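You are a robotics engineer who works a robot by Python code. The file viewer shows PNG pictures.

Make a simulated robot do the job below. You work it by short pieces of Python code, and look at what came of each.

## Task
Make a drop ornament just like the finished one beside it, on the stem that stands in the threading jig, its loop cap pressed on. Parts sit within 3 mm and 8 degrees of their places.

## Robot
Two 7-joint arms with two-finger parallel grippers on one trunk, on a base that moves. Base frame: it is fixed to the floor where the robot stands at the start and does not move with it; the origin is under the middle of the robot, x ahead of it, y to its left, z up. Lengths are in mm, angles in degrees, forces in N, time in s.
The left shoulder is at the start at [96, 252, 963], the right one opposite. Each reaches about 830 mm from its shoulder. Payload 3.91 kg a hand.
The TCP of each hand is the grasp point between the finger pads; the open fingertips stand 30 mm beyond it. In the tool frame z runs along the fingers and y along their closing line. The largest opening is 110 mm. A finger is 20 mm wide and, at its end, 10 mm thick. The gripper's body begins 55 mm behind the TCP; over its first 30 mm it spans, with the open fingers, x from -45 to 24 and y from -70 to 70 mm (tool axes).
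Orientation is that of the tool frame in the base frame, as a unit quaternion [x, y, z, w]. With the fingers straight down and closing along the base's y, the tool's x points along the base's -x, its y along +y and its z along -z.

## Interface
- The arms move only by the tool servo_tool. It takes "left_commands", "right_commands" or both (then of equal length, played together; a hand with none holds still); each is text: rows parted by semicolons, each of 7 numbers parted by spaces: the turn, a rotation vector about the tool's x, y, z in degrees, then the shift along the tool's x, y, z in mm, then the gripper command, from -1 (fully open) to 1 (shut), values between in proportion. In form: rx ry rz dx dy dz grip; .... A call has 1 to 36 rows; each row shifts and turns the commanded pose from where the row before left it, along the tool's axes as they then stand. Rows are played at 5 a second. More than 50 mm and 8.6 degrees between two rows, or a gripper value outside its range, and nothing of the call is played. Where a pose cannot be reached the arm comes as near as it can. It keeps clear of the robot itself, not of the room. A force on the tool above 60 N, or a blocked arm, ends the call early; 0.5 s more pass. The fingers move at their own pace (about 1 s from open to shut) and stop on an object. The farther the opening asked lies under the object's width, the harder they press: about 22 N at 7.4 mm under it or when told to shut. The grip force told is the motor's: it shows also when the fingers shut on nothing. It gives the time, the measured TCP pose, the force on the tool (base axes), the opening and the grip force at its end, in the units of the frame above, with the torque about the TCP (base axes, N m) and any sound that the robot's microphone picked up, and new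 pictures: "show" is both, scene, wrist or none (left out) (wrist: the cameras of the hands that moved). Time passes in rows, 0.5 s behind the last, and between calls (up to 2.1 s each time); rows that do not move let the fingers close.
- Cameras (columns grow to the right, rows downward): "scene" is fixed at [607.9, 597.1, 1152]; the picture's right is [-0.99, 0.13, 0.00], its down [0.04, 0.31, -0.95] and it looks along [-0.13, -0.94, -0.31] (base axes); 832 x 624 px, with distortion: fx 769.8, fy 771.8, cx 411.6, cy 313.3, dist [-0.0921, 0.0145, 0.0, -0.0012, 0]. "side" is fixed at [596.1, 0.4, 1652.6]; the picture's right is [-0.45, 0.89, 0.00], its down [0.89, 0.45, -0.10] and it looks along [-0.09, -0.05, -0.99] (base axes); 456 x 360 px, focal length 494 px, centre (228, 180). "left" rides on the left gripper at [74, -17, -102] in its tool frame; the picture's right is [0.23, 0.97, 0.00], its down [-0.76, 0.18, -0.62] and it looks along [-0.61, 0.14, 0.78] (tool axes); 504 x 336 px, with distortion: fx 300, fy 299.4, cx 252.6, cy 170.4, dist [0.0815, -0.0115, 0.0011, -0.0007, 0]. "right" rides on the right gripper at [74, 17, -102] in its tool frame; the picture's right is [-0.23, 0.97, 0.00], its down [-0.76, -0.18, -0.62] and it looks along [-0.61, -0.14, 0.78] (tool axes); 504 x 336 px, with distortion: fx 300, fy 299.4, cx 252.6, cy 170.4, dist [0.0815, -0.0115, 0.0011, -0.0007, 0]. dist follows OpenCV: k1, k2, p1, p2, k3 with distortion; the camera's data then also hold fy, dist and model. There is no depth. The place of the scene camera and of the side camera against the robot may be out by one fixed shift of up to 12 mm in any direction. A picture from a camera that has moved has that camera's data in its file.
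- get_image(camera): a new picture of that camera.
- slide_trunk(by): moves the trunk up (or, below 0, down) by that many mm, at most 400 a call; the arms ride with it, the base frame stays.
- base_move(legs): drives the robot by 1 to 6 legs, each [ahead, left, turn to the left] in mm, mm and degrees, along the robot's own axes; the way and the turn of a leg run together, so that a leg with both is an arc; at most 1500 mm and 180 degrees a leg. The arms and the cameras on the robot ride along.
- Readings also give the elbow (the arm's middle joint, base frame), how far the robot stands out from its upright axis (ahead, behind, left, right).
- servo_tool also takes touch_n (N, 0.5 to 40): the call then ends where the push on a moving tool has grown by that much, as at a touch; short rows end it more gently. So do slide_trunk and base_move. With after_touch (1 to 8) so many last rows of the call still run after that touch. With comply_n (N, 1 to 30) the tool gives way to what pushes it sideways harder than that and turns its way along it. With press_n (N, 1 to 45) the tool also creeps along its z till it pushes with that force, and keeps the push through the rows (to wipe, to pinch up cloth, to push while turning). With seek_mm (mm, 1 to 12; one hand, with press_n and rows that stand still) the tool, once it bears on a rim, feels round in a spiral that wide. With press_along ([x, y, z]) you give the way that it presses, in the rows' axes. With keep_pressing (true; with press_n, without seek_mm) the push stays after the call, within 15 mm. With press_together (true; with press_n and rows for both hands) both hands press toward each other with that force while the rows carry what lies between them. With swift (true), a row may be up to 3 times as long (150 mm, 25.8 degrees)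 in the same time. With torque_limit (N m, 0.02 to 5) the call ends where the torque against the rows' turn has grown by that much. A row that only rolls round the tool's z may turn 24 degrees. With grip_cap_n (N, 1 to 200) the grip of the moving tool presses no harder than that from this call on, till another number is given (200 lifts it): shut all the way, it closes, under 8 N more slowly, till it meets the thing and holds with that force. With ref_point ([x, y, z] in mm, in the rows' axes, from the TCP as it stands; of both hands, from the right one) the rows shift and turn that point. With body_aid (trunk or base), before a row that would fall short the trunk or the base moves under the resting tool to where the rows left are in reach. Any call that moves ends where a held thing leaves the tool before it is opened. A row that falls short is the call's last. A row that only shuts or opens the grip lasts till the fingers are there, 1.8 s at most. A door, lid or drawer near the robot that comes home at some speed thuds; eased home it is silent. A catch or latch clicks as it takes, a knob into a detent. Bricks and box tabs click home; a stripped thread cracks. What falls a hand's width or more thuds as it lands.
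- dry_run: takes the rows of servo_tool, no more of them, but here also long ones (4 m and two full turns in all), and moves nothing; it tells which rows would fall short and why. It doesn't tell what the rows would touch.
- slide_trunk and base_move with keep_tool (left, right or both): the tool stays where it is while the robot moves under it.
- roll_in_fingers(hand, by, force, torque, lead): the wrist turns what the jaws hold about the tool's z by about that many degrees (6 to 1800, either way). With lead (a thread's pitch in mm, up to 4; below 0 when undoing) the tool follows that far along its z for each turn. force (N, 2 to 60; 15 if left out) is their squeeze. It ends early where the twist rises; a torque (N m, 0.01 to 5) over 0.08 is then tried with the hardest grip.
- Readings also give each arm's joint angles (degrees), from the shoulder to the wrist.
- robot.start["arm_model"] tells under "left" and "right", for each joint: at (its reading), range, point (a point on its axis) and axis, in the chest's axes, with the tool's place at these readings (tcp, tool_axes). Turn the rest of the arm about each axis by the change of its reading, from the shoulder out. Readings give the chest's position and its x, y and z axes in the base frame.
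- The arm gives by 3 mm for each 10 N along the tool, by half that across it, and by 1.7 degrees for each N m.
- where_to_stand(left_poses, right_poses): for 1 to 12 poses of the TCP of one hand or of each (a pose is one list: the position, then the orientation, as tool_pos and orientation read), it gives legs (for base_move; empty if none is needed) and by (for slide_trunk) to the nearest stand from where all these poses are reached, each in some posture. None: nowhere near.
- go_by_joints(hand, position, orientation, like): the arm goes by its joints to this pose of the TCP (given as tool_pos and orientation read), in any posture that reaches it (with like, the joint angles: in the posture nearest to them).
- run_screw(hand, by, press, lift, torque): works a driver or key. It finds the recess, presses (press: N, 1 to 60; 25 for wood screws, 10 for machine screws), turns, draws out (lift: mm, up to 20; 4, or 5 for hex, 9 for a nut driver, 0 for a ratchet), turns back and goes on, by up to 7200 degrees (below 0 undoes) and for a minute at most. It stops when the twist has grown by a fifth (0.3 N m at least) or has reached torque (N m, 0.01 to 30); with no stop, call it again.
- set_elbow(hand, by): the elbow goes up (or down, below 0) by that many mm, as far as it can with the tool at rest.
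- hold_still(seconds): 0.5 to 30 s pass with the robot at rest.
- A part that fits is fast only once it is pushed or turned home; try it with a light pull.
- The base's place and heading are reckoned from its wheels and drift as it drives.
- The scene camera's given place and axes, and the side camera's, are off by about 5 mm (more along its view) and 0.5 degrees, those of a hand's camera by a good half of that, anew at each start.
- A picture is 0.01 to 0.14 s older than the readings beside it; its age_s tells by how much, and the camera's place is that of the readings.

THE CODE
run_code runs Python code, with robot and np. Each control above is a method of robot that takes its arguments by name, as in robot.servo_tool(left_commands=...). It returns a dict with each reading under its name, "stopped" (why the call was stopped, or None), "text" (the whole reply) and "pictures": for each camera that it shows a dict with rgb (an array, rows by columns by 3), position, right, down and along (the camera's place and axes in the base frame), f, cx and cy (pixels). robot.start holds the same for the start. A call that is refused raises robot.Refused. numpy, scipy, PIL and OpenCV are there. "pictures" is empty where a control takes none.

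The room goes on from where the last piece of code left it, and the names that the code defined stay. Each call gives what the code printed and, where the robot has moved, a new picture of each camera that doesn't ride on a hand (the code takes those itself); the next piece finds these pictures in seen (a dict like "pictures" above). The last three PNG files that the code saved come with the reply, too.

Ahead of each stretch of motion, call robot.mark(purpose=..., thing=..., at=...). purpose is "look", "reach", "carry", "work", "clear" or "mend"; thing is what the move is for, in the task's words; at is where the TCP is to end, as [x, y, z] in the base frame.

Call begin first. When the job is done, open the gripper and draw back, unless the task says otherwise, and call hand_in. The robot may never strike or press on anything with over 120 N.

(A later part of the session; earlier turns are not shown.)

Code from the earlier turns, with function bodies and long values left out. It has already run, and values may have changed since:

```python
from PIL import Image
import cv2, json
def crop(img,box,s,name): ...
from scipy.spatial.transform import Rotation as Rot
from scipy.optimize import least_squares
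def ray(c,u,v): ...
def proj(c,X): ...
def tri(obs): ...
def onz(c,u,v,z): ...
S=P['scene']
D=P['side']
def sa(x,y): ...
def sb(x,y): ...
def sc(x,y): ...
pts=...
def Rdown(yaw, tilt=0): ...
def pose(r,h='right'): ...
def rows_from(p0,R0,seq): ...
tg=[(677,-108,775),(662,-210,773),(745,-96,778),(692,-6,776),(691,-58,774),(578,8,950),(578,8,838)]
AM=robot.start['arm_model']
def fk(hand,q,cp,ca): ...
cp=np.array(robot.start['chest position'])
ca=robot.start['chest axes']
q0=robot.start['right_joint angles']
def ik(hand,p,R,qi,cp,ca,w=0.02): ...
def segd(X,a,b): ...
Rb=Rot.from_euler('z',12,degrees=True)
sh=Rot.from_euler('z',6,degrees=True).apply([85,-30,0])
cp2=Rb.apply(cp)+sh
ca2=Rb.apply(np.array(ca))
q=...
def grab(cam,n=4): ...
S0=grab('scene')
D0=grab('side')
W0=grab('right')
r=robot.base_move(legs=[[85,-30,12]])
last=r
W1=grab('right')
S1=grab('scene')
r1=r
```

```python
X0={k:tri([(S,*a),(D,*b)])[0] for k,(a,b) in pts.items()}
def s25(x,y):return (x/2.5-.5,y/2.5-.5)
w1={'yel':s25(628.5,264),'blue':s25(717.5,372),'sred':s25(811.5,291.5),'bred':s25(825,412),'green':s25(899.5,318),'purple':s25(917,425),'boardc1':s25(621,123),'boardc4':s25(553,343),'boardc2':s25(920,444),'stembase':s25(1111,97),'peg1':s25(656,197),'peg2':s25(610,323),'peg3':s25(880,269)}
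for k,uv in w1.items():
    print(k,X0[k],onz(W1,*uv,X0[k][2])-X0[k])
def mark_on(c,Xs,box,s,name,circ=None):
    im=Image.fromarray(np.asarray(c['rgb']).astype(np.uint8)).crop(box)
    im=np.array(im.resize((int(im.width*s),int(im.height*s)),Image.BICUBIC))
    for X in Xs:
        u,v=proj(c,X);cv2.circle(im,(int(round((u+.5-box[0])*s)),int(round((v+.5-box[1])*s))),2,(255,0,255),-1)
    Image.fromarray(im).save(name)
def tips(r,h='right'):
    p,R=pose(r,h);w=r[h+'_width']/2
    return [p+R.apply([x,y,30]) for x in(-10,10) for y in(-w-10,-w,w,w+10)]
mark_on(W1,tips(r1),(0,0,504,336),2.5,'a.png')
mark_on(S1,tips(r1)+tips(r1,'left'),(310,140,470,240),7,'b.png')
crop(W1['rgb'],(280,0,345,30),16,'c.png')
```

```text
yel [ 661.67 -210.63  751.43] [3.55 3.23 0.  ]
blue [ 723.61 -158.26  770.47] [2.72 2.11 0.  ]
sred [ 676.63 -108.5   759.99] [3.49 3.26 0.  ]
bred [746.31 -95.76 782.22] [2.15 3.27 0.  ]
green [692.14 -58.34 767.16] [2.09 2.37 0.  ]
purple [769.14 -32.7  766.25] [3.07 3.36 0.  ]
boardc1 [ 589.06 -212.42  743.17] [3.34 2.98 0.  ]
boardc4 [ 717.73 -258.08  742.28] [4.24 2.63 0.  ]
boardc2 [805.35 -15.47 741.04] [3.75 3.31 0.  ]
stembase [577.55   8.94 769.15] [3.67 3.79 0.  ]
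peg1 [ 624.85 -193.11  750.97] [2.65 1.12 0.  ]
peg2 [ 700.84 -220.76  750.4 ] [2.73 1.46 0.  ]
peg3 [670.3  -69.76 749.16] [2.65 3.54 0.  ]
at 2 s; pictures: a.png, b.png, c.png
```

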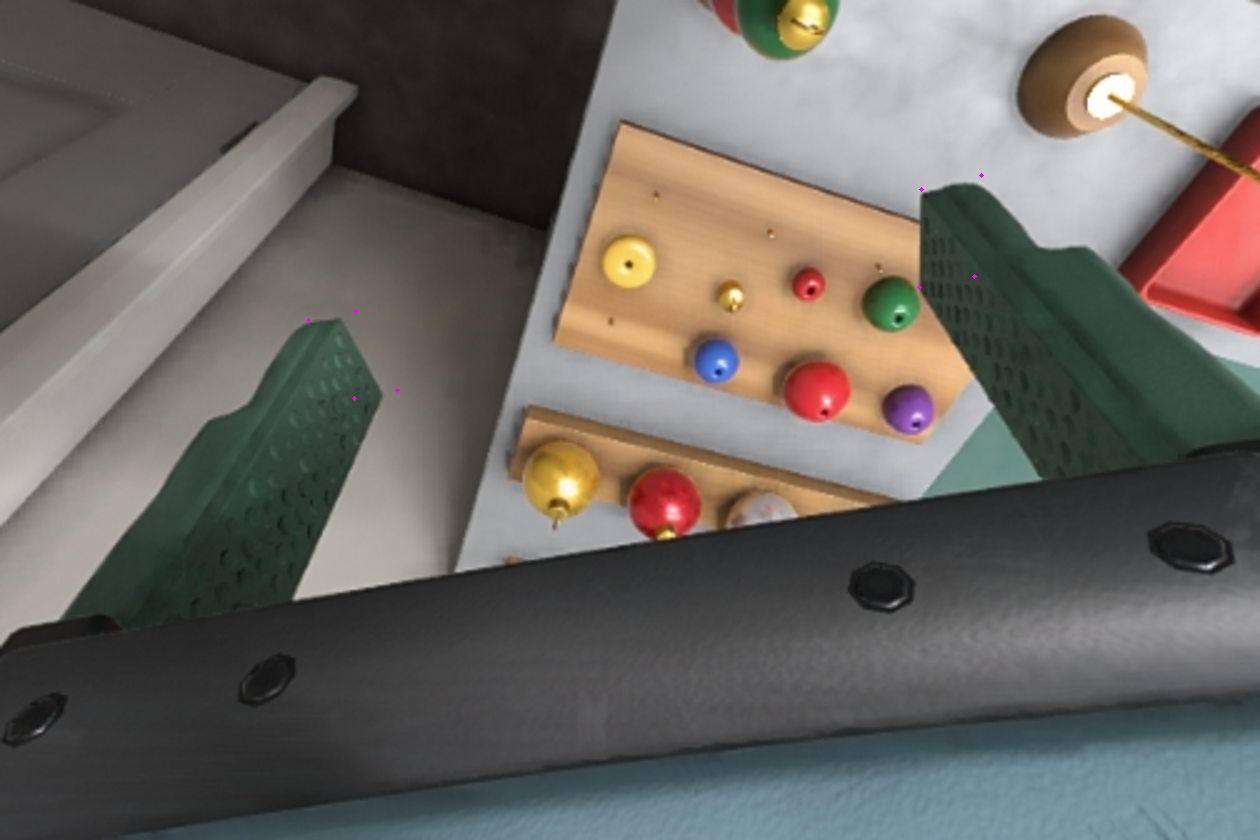

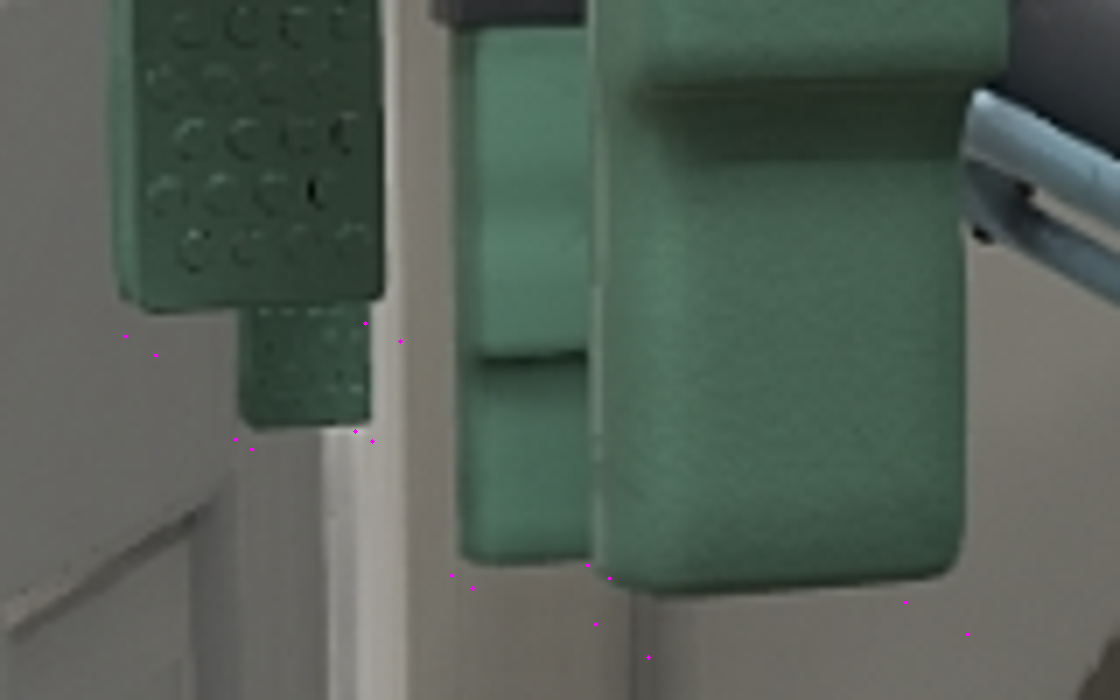

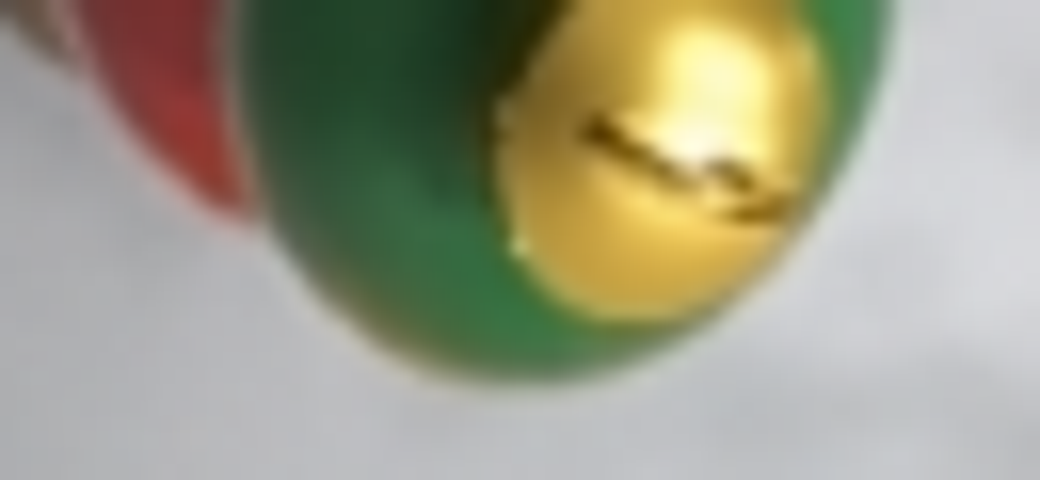

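```python
from scipy.spatial.transform import Slerp
from scipy.special import comb
def G(w): return float(np.clip(1-w/55,-1,1))
def bez(ctrl,n,ease=True):
    ctrl=np.array(ctrl,float);k=len(ctrl)-1;t=np.linspace(0,1,400)
    B=sum(comb(k,i)*((1-t)**(k-i)*t**i)[:,None]*ctrl[i] for i in range(k+1))
    return resamp(B,n,ease)
def resamp(B,n,ease=True):
    B=np.array(B,float);s=np.r_[0,np.cumsum(np.linalg.norm(np.diff(B,axis=0),axis=1))]
    u=np.arange(1,n+1)/n
    if ease:u=0.35*u+0.65*(3*u**2-2*u**3)
    return np.stack([np.interp(u*s[-1],s,B[:,i]) for i in range(3)],1)
log=[]
def play(seq,dry=False,frm=None,**kw):
    global last,cmd
    p0,R0=frm if frm is not None else pose(last)
    rows=rows_from(p0,R0,seq)
    if dry:
        print(robot.dry_run(right_commands=rows)['text']);return
    r=robot.servo_tool(right_commands=rows,**kw);last=r;log.append(r);cmd=(np.array(seq[-1][0],float),seq[-1][1])
    p,R=pose(r)
    print('t',r['t'],'stopped',r['stopped'],'pos',p,'err',p-seq[-1][0],'rot err',(R*seq[-1][1].inv()).as_rotvec(degrees=True))
    print({k:v for k,v in r.items() if not k.startswith('left') and k not in('text','pictures','t','stopped','chest axes','stands out','right_tool_pos','trunk travel left (down, up)')})
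    return r
p0,R0=pose(last)
n=13
Pp=bez([p0,(660,-135,1020),(679,-106,960),(679,-106,870)],n)
sl=Slerp([0,1],Rot.concatenate([R0,Rdown(90)]))
seq=[(Pp[i],sl((i+1)/n),G(110+(36-110)*min(1,(i+1)/8))) for i in range(n)]
play(seq,dry=True)
robot.mark(purpose='reach',thing='small red bead',at=[679,-106,776])
r2=play(seq)
W2=grab('right');S2=grab('scene');D2=grab('side')
mark_on(W2,tips(r2),(0,0,504,336),2.5,'a.png')
mark_on(S2,tips(r2),(190,330,310,430),8,'b.png')
```

```text
every row is in reach
t 4.7 stopped None pos [ 678.9 -107.   872.4] err [-0.1 -1.   2.4] rot err [-0.32 -0.16  0.  ]
{'right_orientation': [0.707, 0.707, -0.001, 0.003], 'right_wrist_force': [0.0, 0.0, 1.4], 'right_ft_torque': [0.03, -0.02, -0.03], 'right_width': 35.7, 'right_gripper_force': 0.1, 'right_joint angles': [148.1, 38.5, -102.0, 93.9, -74.4, 90.2, -24.3], 'right_elbow': [527.0, -374.3, 1053.1], "right joints allow a turn about the tool's z of": [200.0, -150.0], 'robot x, y, heading': [86.1, -21.6, 12.1], 'chest position': [162.8, -5.1, 974.1]}
at 5 s; pictures: scene, side, a.png, b.png
```

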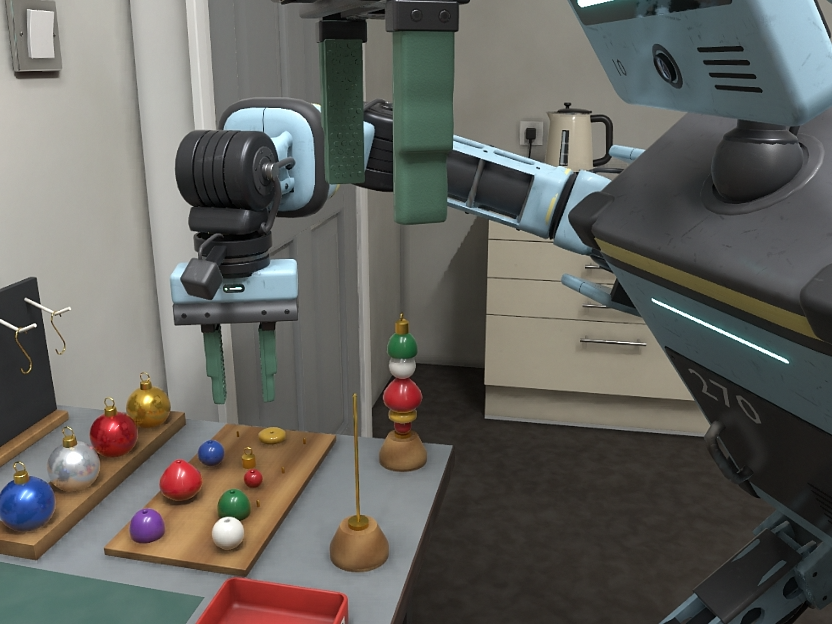

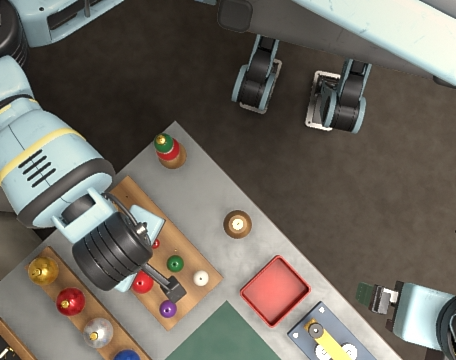

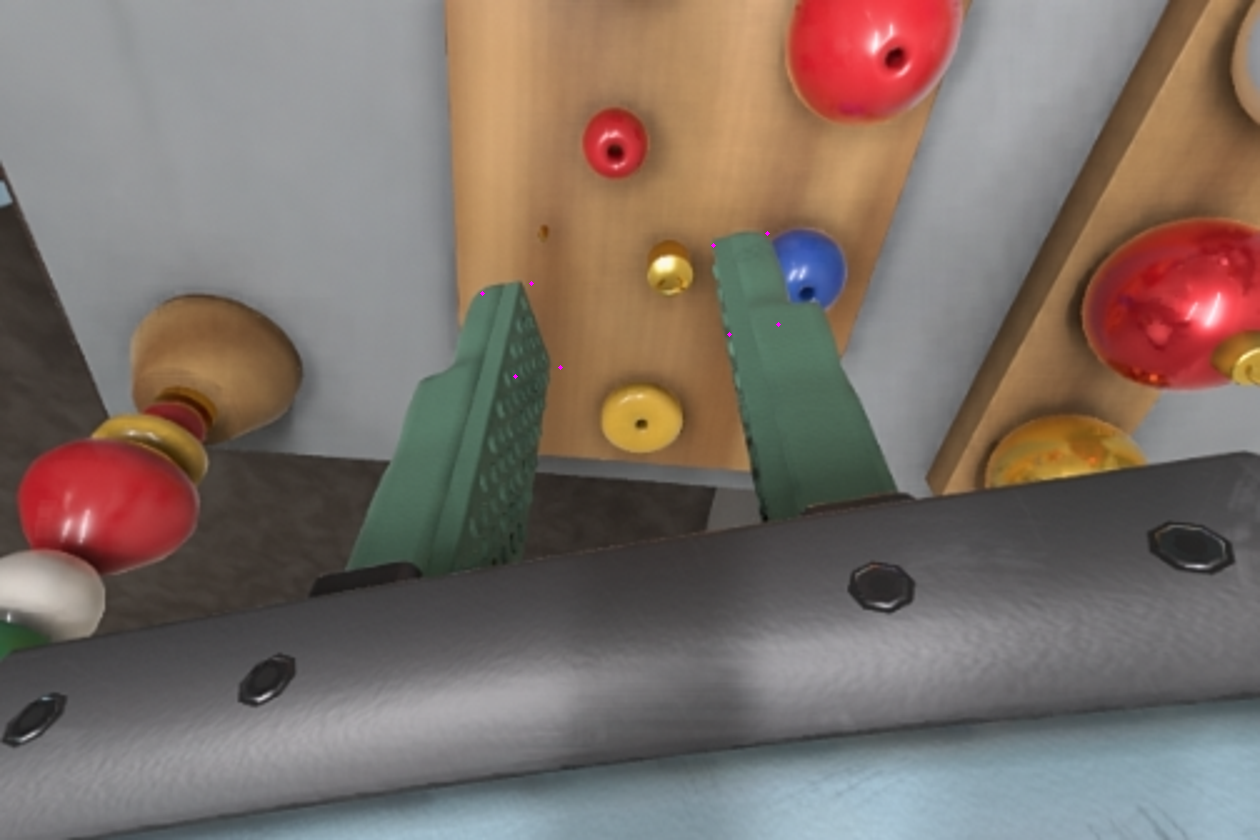

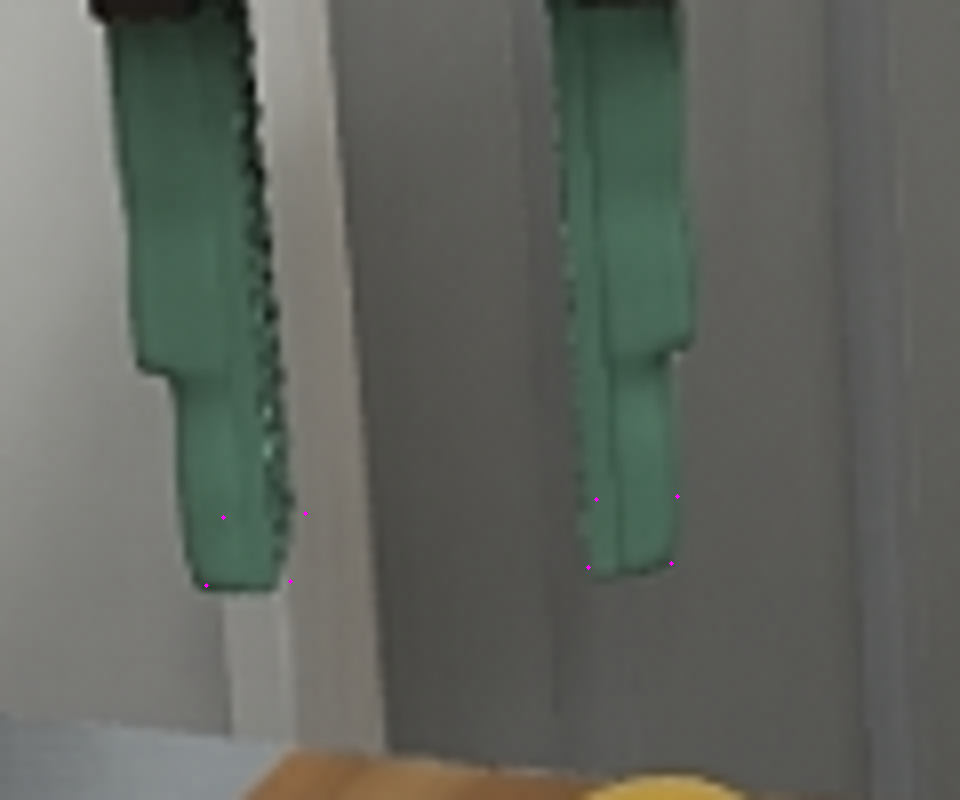

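```python
for W,r in [(W0,robot.start),(W1,r1),(W2,r2)]:
    p,R=pose(r)
    print(R.inv().apply(W['position']-p),[np.round(R.inv().apply(W[k])*100,2) for k in('right','down','along')])
    print('  fk',fk('right',r['right_joint angles'],np.array(r['chest position']),r['chest axes'])[0]-p)
def tiles(items,name,half=12,s=12,cols=4):
    T=[]
    for c,uv,lab in items:
        img=np.asarray(c['rgb']).astype(np.float32)
        n=2*half*s
        M=np.array([[1/s,0,uv[0]-half+0.5/s],[0,1/s,uv[1]-half+0.5/s]])
        t=np.clip(cv2.warpAffine(img,M,(n,n),flags=cv2.INTER_CUBIC|cv2.WARP_INVERSE_MAP),0,255).astype(np.uint8)
        cv2.drawMarker(t,(n//2,n//2),(0,255,255),cv2.MARKER_CROSS,9,1)
        cv2.putText(t,lab,(3,14),0,0.5,(255,255,255),1);T.append(t)
    while len(T)%cols:T.append(np.zeros_like(T[0]))
    Image.fromarray(np.vstack([np.hstack(T[i:i+cols]) for i in range(0,len(T),cols)])).save(name)
w2={'yel':s25(641,424),'blue':s25(808,293),'sred':s25(615,151),'bred':s25(896,58),'peg4':s25(543,235)}
tiles([(S0,a,k) for k,(a,b) in pts.items()],'a.png',half=10,cols=5)
tiles([(D0,b,k) for k,(a,b) in pts.items()],'b.png',half=10,cols=5)
tiles([(W1,b,k) for k,b in w1.items()]+[(W2,b,k) for k,b in w2.items()],'c.png',half=10,cols=5)
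```

```text
[  72.83   18.25 -102.75] [array([-22.44,  97.45,   0.03]), array([-76.26, -17.54, -62.26]), array([-60.67, -13.98,  78.26])]
  fk [-0.01  1.88 -0.19]
[  71.99   16.86 -103.38] [array([-22.64,  97.4 ,   0.22]), array([-76.15, -17.55, -62.39]), array([-60.73, -14.29,  78.14])]
  fk [-0.    0.21  1.68]
[  72.93   17.29 -101.47] [array([-22.58,  97.41,   0.19]), array([-76.14, -17.53, -62.4 ]), array([-60.75, -14.23,  78.15])]
  fk [ 0.68  0.04 -1.86]
at 5 s; pictures: a.png, b.png, c.png
```

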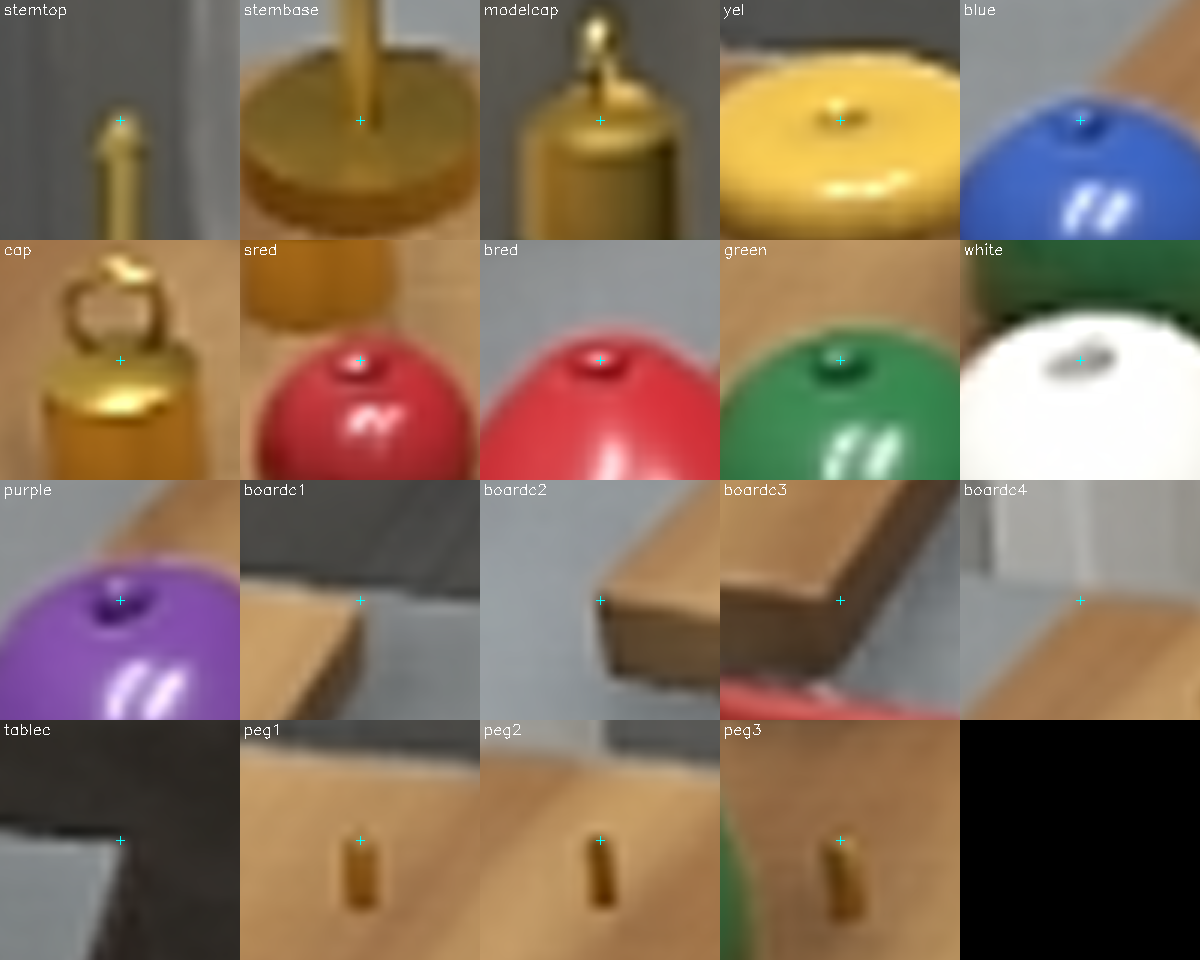

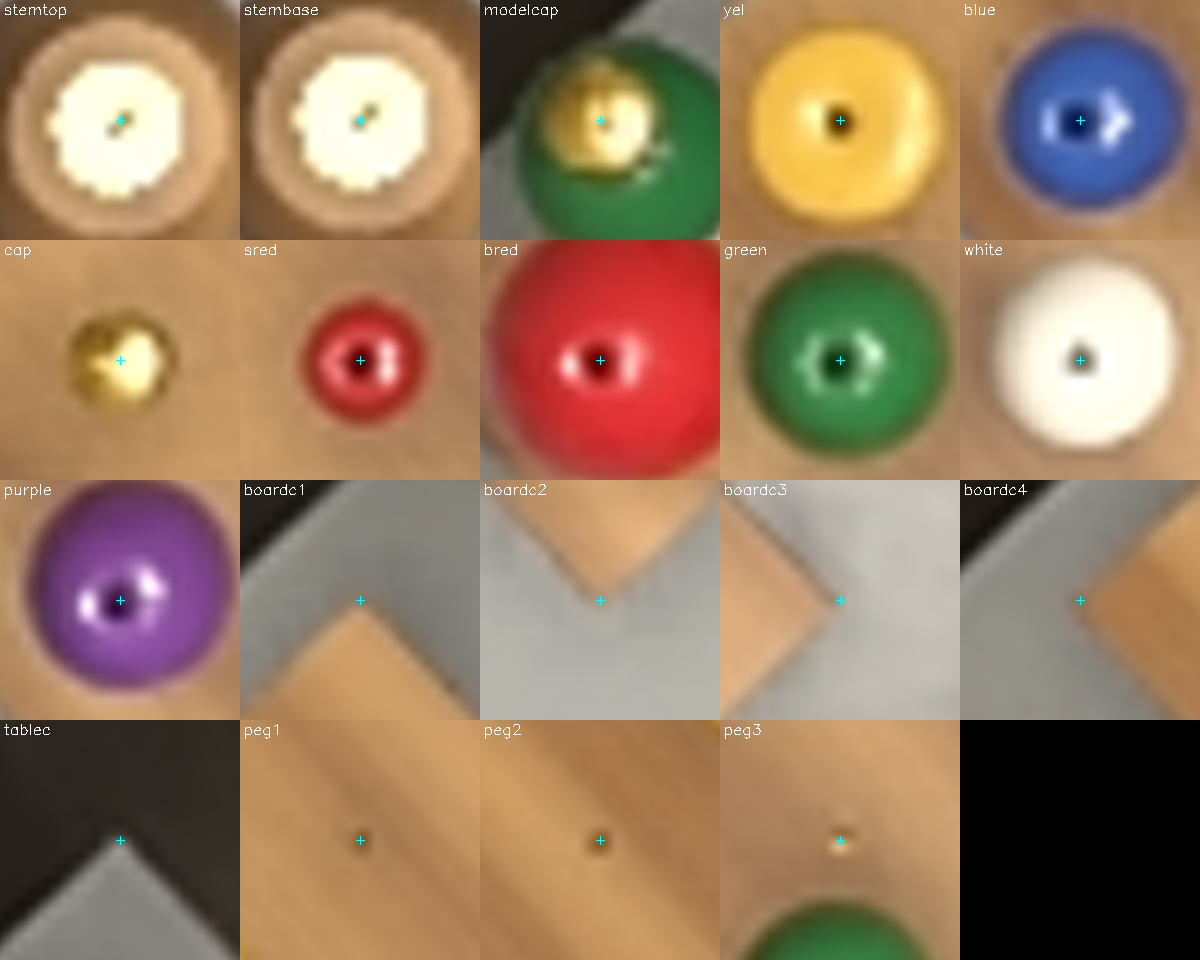

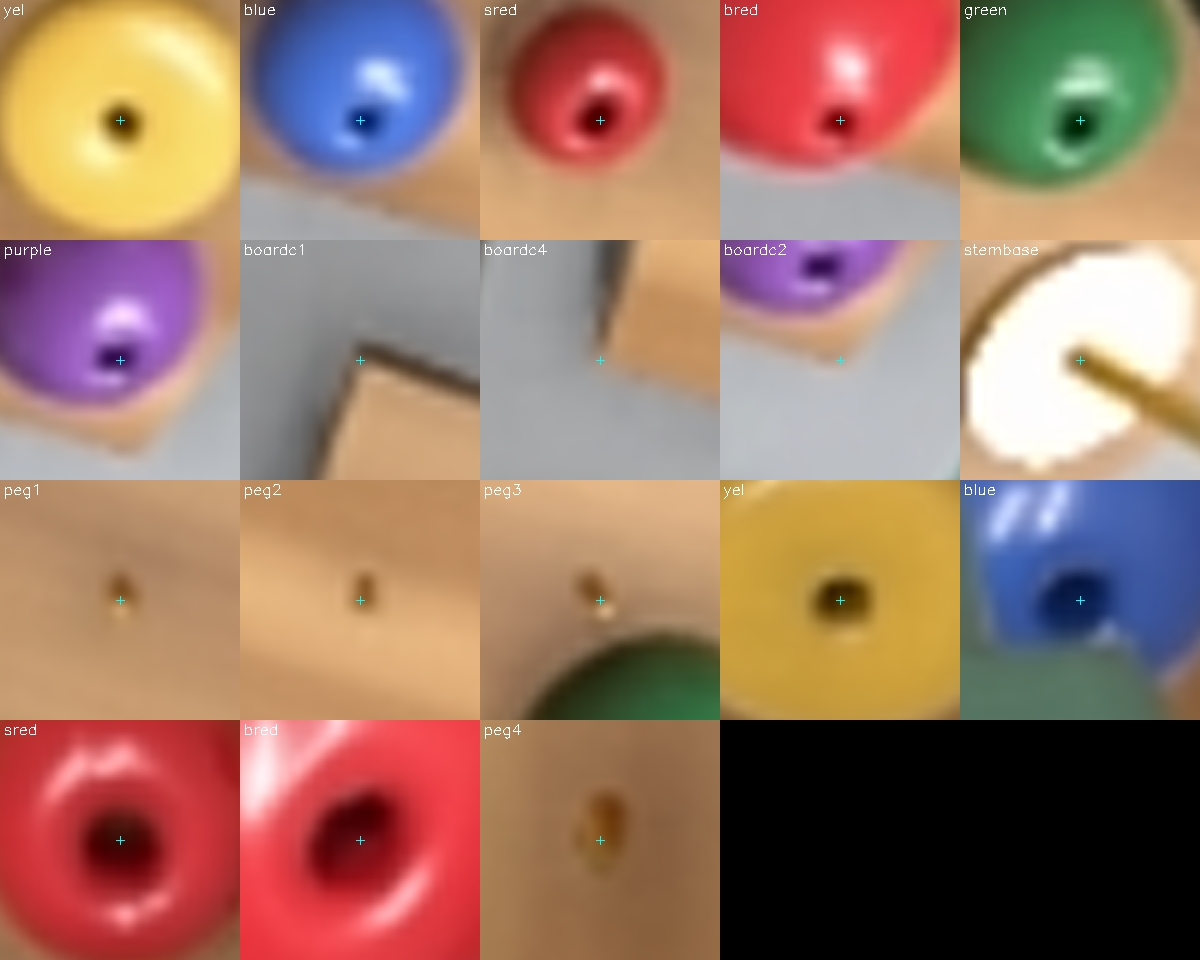

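```python
def camR(c):
    M=np.stack([c['right'],c['down'],c['along']],1);U,_,V=np.linalg.svd(M);return Rot.from_matrix(U@V)
Rtc=Rot.concatenate([pose(r)[1].inv()*camR(W) for W,r in [(W0,robot.start),(W1,r1),(W2,r2)]]).mean()
ttc=np.array([73.5,17.1,-102.1])
print(Rtc.as_matrix().T*100)
def tcp_of(W):
    R=camR(W)*Rtc.inv();return W['position']-R.apply(ttc),R
for W,r in [(W0,robot.start),(W1,r1),(W2,r2)]:
    p,R=tcp_of(W);print(p,pose(r)[0],(R*Rdown(90).inv()).as_rotvec(degrees=True))
pa,Ra=tcp_of(W1);pb,Rb_=pose(r1)
print('expected',pa+(Ra*Rb_.inv()).apply(np.array([679,-106,870])-pb))
def adj(c,v):
    c=dict(c);R=camR(c);c['position']=np.array(c['position'])+R.apply(v[:3]);M=(R*Rot.from_rotvec(np.radians(v[3:6]))).as_matrix()
    c['right'],c['down'],c['along']=M.T;return c
T2=tips(r2);T1=tips(r1)
tiles([(W2,proj(W2,T2[i]),str(i)) for i in(1,5,2,6)]+[(W1,proj(W1,T1[i]),str(i)) for i in(1,5,2,6)]+[(S2,proj(S2,T2[i]),str(i)) for i in(4,5,6,7)],'a.png',half=12,cols=4)
for c,T,I in[(W2,T2,(1,5,2,6)),(W1,T1,(1,5,2,6)),(S2,T2,(4,5,6,7))]:print([proj(c,T[i]) for i in I])
crop(W2['rgb'],(130,80,370,240),5,'b.png')
```

```text
[[-22.55  97.42   0.14]
 [-76.19 -17.54 -62.35]
 [-60.72 -14.17  78.18]]
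[ 417.2  -273.21 1036.26] [ 416.6 -274.6 1035.7] [ 0.01 -0.12 89.96]
[ 549.68 -202.58 1035.62] [ 548.1 -202.5 1034.3] [  0.03  -0.07 101.88]
[ 679.01 -107.62  871.82] [ 678.9 -107.   872.4] [-0.35 -0.13 -0.02]
expected [ 680.75 -106.32  871.32]
[array([223.63, 146.27]), array([211.8 , 112.83]), array([290.96, 133.18]), array([284.71,  97.34])]
[array([158.43, 155.43]), array([141.42, 123.83]), array([367.13, 114.38]), array([367.76,  75.11])]
[array([273.42, 399.84]), array([263.03, 400.34]), array([225.75, 402.11]), array([215.26, 402.6 ])]
at 5 s; pictures: a.png, b.png
```

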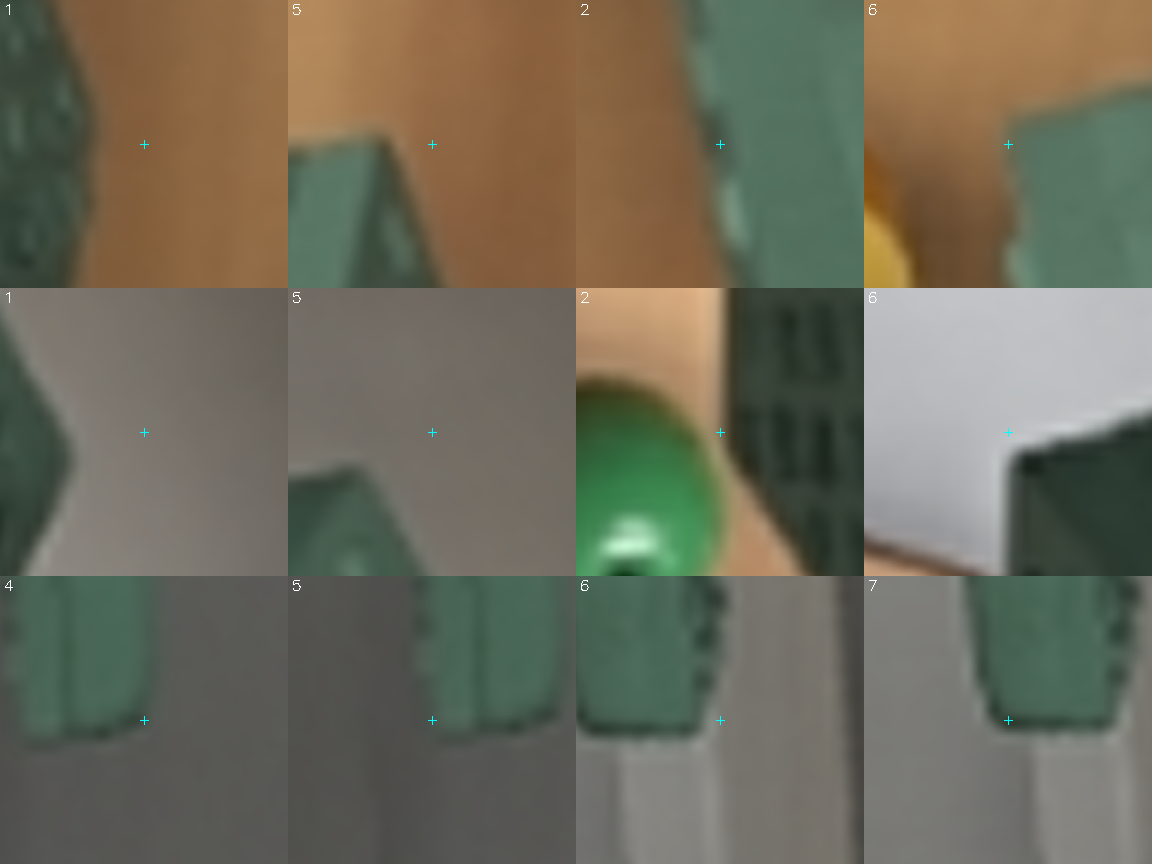

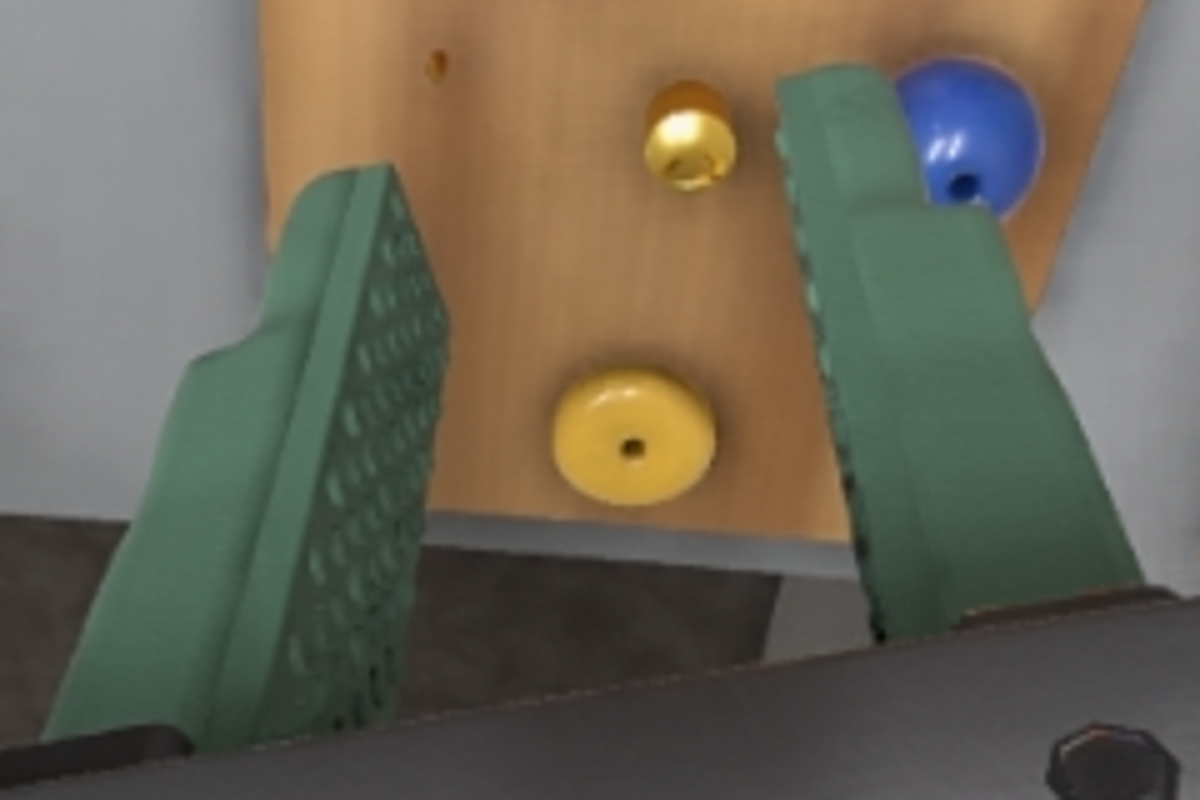

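```python
OBS=[]
fix={('S','boardc3'):(-1.2,-.2),('S','boardc4'):(.6,-.6),('S','boardc1'):(.3,.2),('S','tablec'):(.6,.2),('S','boardc2'):(-.3,-.2),('S','stembase'):(.15,.2),('D','boardc2'):(0,.4),('D','boardc3'):(-.3,.5),('D','boardc4'):(-.2,.5),('S','blue'):(0,.3),('S','bred'):(0,-.2),('S','green'):(.1,.2)}
for k,(a,b) in pts.items():
    if k in('modelcap','cap'):continue
    OBS.append(('S',k,np.array(a)+fix.get(('S',k),0),.35));OBS.append(('D',k,np.array(b)+fix.get(('D',k),0),.3))
f1={'blue':(.3,.2),'green':(-.1,.4),'yel':(.1,.2),'purple':(-.3,-.2),'peg1':(.1,.9),'peg2':(0,.5),'peg3':(.4,.8),'boardc1':(.2,-.2),'boardc2':(0,.8),'boardc4':(.2,.2),'sred':(-.2,-.1)}
for k,uv in w1.items():OBS.append(('W1',k,np.array(uv)+f1.get(k,0),.35))
for k,uv in w2.items():
    if k!='peg4':OBS.append(('W2',k,np.array(uv)+{'sred':(.1,.4),'bred':(-.6,.1),'blue':(-.4,.1),'yel':(.2,.1)}.get(k,0),.35))
CAMS={'S':S0,'D':D0,'W1':W1,'W2':W2};RD={'W1':r1,'W2':r2}
# finger corner obs: cam, view, sx, sy, uv
FO=[('W2','W2',1,-1,(211.8-3.9,112.83-.7),.6),('W2','W2',1,1,(284.71,97.34-1.9),.6),('W2','W2',-1,-1,(223.63-4.2,146.27-2),1.5),
    ('W1','W1',1,-1,(141.42-5.7,123.83+2.7),.6),('W1','W1',1,1,(367.76+.1,75.11+1.9),.6),('W1','W1',-1,-1,(158.43-5.7,155.43+2.1),.8),('W1','W1',-1,1,(367.13+.5,114.38+1.5),.8),
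    ('S','W2',1,-1,(263.03+.5,400.34+1.9),.5),('S','W2',1,1,(225.75-1.8,402.11+1.4),.5)]
def bundle(verbose=True):
    global CAL,XB,HE
    names=sorted({o[1] for o in OBS});cn=list(CAMS)
    x0=np.r_[np.zeros(6*len(cn)+6),1,0.3,np.concatenate([X0[k] for k in names])]
    def un(x):
        v={c:x[6*i:6*i+6] for i,c in enumerate(cn)};n=6*len(cn);he=x[n:n+6];dl,ep=x[n+6:n+8]
        X=dict(zip(names,x[n+8:].reshape(-1,3)))
        C0={c:adj(CAMS[c],v[c]) for c in cn};C={c:(adj(C0[c],he) if c[0]=='W' else C0[c]) for c in cn}
        return v,he,dl,ep,X,C0,C
    def f(x):
        v,he,dl,ep,X,C0,C=un(x);r=[]
        for c,k,uv,s in OBS:r+=list((proj(C[c],X[k])-uv)/s)
        for c,w,sx,sy,uv,s in FO:
            p,R=tcp_of(C0[w]);r+=list((proj(C[c],p+R.apply([sx*(10-ep),sy*(RD[w]['right_width']/2+dl),29.8]))-uv)/s)
        for c in cn:r+=list(v[c]/([.6]*3+[.1]*3 if c[0]=='W' else [8]*3+[.5]*3))
        r+=list(he/([2]*3+[.3]*3))+[(dl-1)/.7,(ep-.3)/.4]
        for grp in [('boardc1','boardc2','boardc3','boardc4'),('peg1','peg2','peg3'),('green','purple'),('blue','white')]:
            z=np.array([X[k][2] for k in grp]);r+=list((z-z.mean())/.15)
        r+=list((X['stemtop']-X['stembase'])[:2]/1.)
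        return np.array(r)
    s=least_squares(f,x0,loss='soft_l1',f_scale=1.5)
    v,HE,dl,ep,XB,C0,CAL=un(s.x)
    if verbose:
        print('cost',s.cost,len(s.fun)-len(x0),'he',HE,dl,ep)
        for c in cn:print(c,v[c])
        for k in names:print(k,XB[k],[(c,np.round(proj(CAL[c],XB[k])-uv,1).tolist()) for c,kk,uv,_ in OBS if kk==k])
        print(s.fun[2*len(OBS):2*len(OBS)+2*len(FO)])
        for c in cn:
            if c[0]=='W':print(c,'tcp',tcp_of(C0[c])[0])
    return C0
C0=bundle()
```

```text
cost 19.679996483978645 82 he [0.34 1.3  1.11 0.12 0.34 0.04] 0.9723981286102514 0.23168378376009738
S [-1.97  0.59 11.02  0.06 -0.02  0.04]
D [ 7.09 -0.61  5.57 -0.29 -0.33 -0.15]
W1 [ 0.08 -0.19 -0.22  0.03  0.04  0.01]
W2 [ 0.32 -0.    0.01  0.01  0.02  0.  ]
blue [ 723.56 -152.95  775.21] [('S', [0.0, 0.1]), ('D', [-0.1, 0.1]), ('W1', [-0.0, 0.0]), ('W2', [-0.1, -0.0])]
boardc1 [ 590.95 -206.14  748.64] [('S', [-0.0, -0.1]), ('D', [0.2, 0.0]), ('W1', [-0.1, 0.1])]
boardc2 [803.48 -11.27 748.63] [('S', [-0.5, -0.3]), ('D', [0.0, -0.3]), ('W1', [0.2, -0.4])]
boardc3 [676.04  33.97 748.68] [('S', [0.0, 0.1]), ('D', [-0.1, -0.0])]
boardc4 [ 717.98 -251.01  748.68] [('S', [-0.4, 0.1]), ('D', [0.2, -0.1]), ('W1', [-0.3, -0.2])]
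bred [745.16 -90.82 787.68] [('S', [0.4, 0.1]), ('D', [0.0, -0.1]), ('W1', [-0.1, 0.5]), ('W2', [0.1, -0.0])]
green [692.26 -54.4  772.28] [('S', [0.3, 0.2]), ('D', [-0.4, 0.1]), ('W1', [0.1, 0.2])]
peg1 [ 626.6  -188.4   755.72] [('S', [-0.2, 0.1]), ('D', [-0.5, -0.1]), ('W1', [0.3, -0.4])]
peg2 [ 701.32 -215.14  755.68] [('S', [0.1, -0.1]), ('D', [-0.3, 0.0]), ('W1', [0.3, -0.0])]
peg3 [670.76 -64.69 755.71] [('S', [0.0, -0.1]), ('D', [0.2, 0.2]), ('W1', [-0.2, -0.1])]
purple [767.7  -28.66 772.25] [('S', [0.1, 0.1]), ('D', [-0.1, -0.1]), ('W1', [0.1, 0.3])]
sred [ 677.25 -103.48  765.52] [('S', [0.0, 0.2]), ('D', [-0.1, 0.2]), ('W1', [0.1, 0.1]), ('W2', [-0.1, 0.2])]
stembase [579.43  12.53 775.08] [('S', [-0.0, -0.1]), ('D', [0.1, 0.1]), ('W1', [-0.1, -0.1])]
stemtop [579.6   11.77 894.44] [('S', [-0.2, 0.0]), ('D', [0.2, -0.2])]
tablec [ 460.89 -178.    741.25] [('S', [-0.0, 0.0]), ('D', [0.0, -0.0])]
white [692.52  -1.79 775.19] [('S', [-0.2, -0.1]), ('D', [0.1, -0.2])]
yel [ 662.65 -204.18  757.23] [('S', [0.1, -0.2]), ('D', [0.1, 0.2]), ('W1', [-0.2, -0.1]), ('W2', [0.1, -0.1])]
[-0.19 -0.39  0.2   0.15  0.1   0.36  0.17  0.06  0.11  0.22  0.22  0.11
 -0.6  -0.27  0.6  -0.77  0.06  0.54]
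W1 tcp [ 549.34 -202.4  1035.63]
W2 tcp [ 679.36 -107.7   871.8 ]
at 5 s; pictures: none, as the robot has not moved
```

```python
def now():
    W=robot.get_image(camera='right')['pictures']['right'];return tcp_of(W)
RV=Rdown(90)
f=now()
Pp=bez([f[0],(677.3,-103.5,835),(677.3,-103.5,793)],5)
r3=play([(p,RV,G(36)) for p in Pp],frm=f)
W3=grab('right');S3=grab('scene');print(tcp_of(W3)[0],(tcp_of(W3)[1]*RV.inv()).as_rotvec(degrees=True))
def cal(W):return adj(W,HE)
def scal(Sx):
    c=dict(CAL['S']);c['rgb']=Sx['rgb'];return c
def ftips(W,w):
    p,R=tcp_of(W);return [p+R.apply([9.77,s*(w/2+.97),29.8]) for s in(-1,1)]
mark_on(cal(W3),list(XB.values())+ftips(W3,r3['right_width']),(0,0,504,336),2.5,'a.png')
mark_on(scal(S3),list(XB.values())+ftips(W3,r3['right_width']),(190,410,310,510),8,'b.png')
```

```text
t 6.4 stopped None pos [ 678.5 -102.3  792.5] err [ 1.2  1.2 -0.5] rot err [0.24 0.24 0.16]
{'right_orientation': [0.706, 0.708, 0.0, -0.003], 'right_wrist_force': [0.6, 0.3, -0.1], 'right_ft_torque': [-0.01, 0.03, -0.02], 'right_width': 35.7, 'right_gripper_force': 0.0, 'right_joint angles': [140.3, 38.8, -104.0, 96.2, -80.6, 82.9, -22.6], 'right_elbow': [534.2, -374.7, 1016.7], "right joints allow a turn about the tool's z of": [200.0, -150.0], 'robot x, y, heading': [86.1, -21.6, 12.1], 'chest position': [162.8, -5.0, 974.1]}
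[ 679.08 -101.53  795.21] [0.28 0.22 0.06]
at 6 s; pictures: scene, side, a.png, b.png
```

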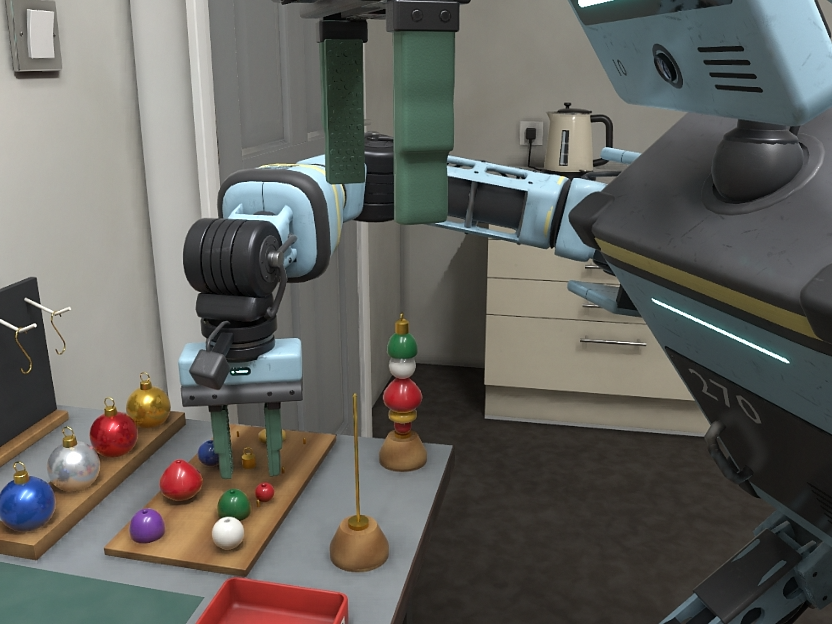

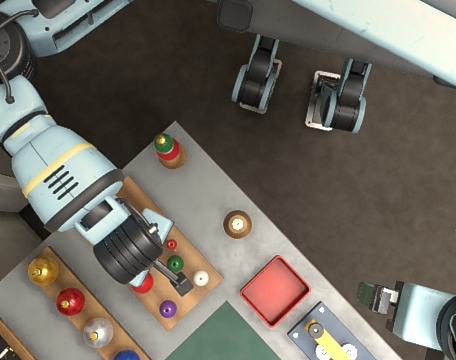

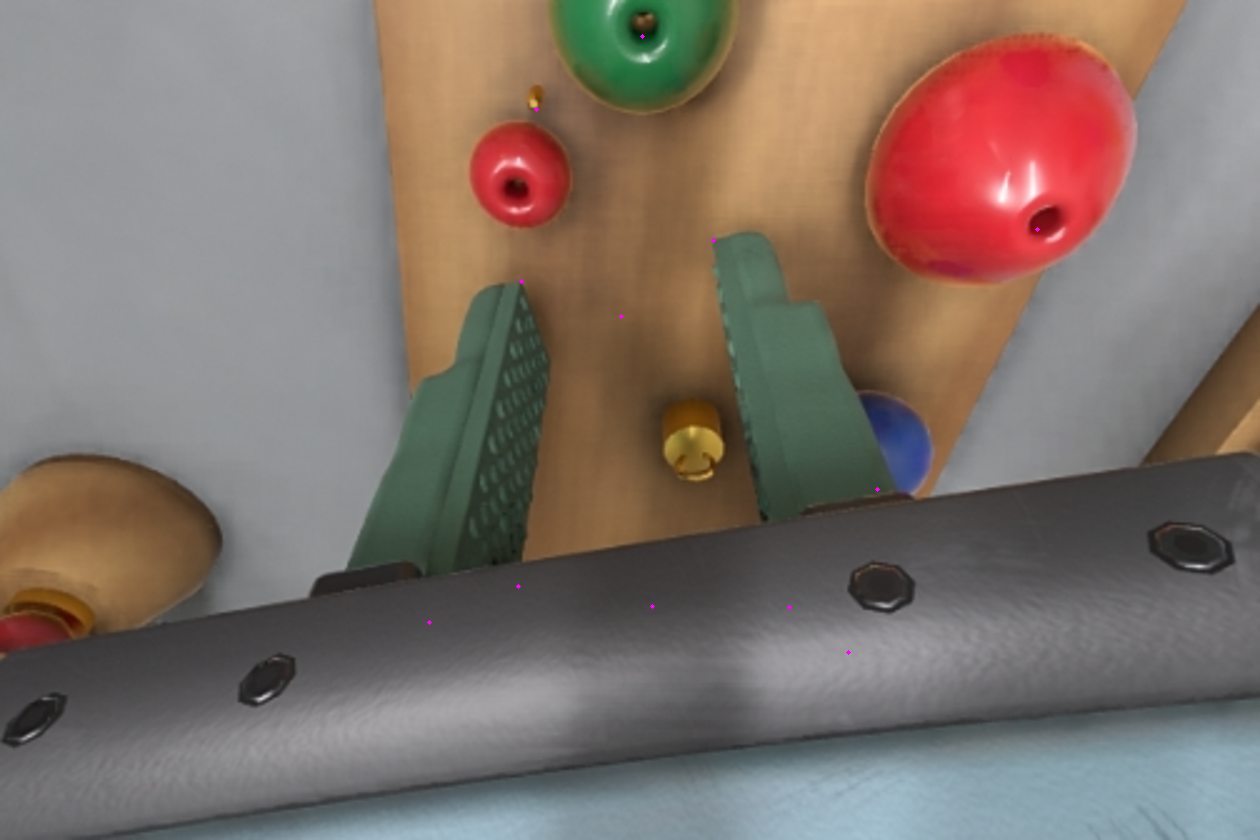

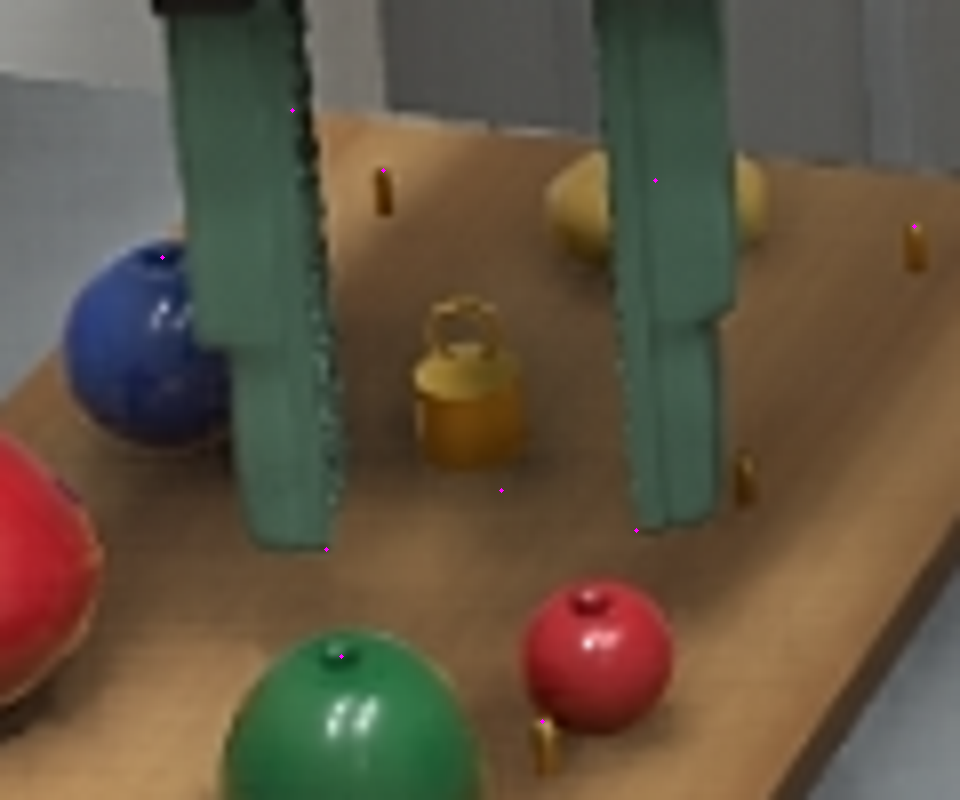

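```python
W3b=grab('right');S3b=grab('scene');D3=grab('side')
print(W3b['position'],W3['position'],np.abs(W3b['rgb']-W3['rgb'])[40:100,180:240].mean())
w3={'green':s25(643,24),'bred':s25(1045,220),'peg3':s25(535,102),'sred2':s25(516,188)}
def s8(x,y):return(190+x/8-.5,410+y/8-.5)
X0['sred2']=np.array([663,-76,765.]);X0['peg4']=np.array([647,-130,755.])
ss={'sred2':s8(590,601),'peg4':s8(743,455)}
tiles([(W3b,b,k) for k,b in w3.items()]+[(S3b,b,k) for k,b in ss.items()]+[(S3b,s8(640,531),'f-'),(S3b,s8(324,549),'f+'),(D3,(171.3,244),'sred2')],'a.png',half=12,cols=5)
```

```text
[696.5 -28.5 897.6] [696.5 -28.5 897.6] 3.009189814814815
at 6 s; pictures: a.png
```

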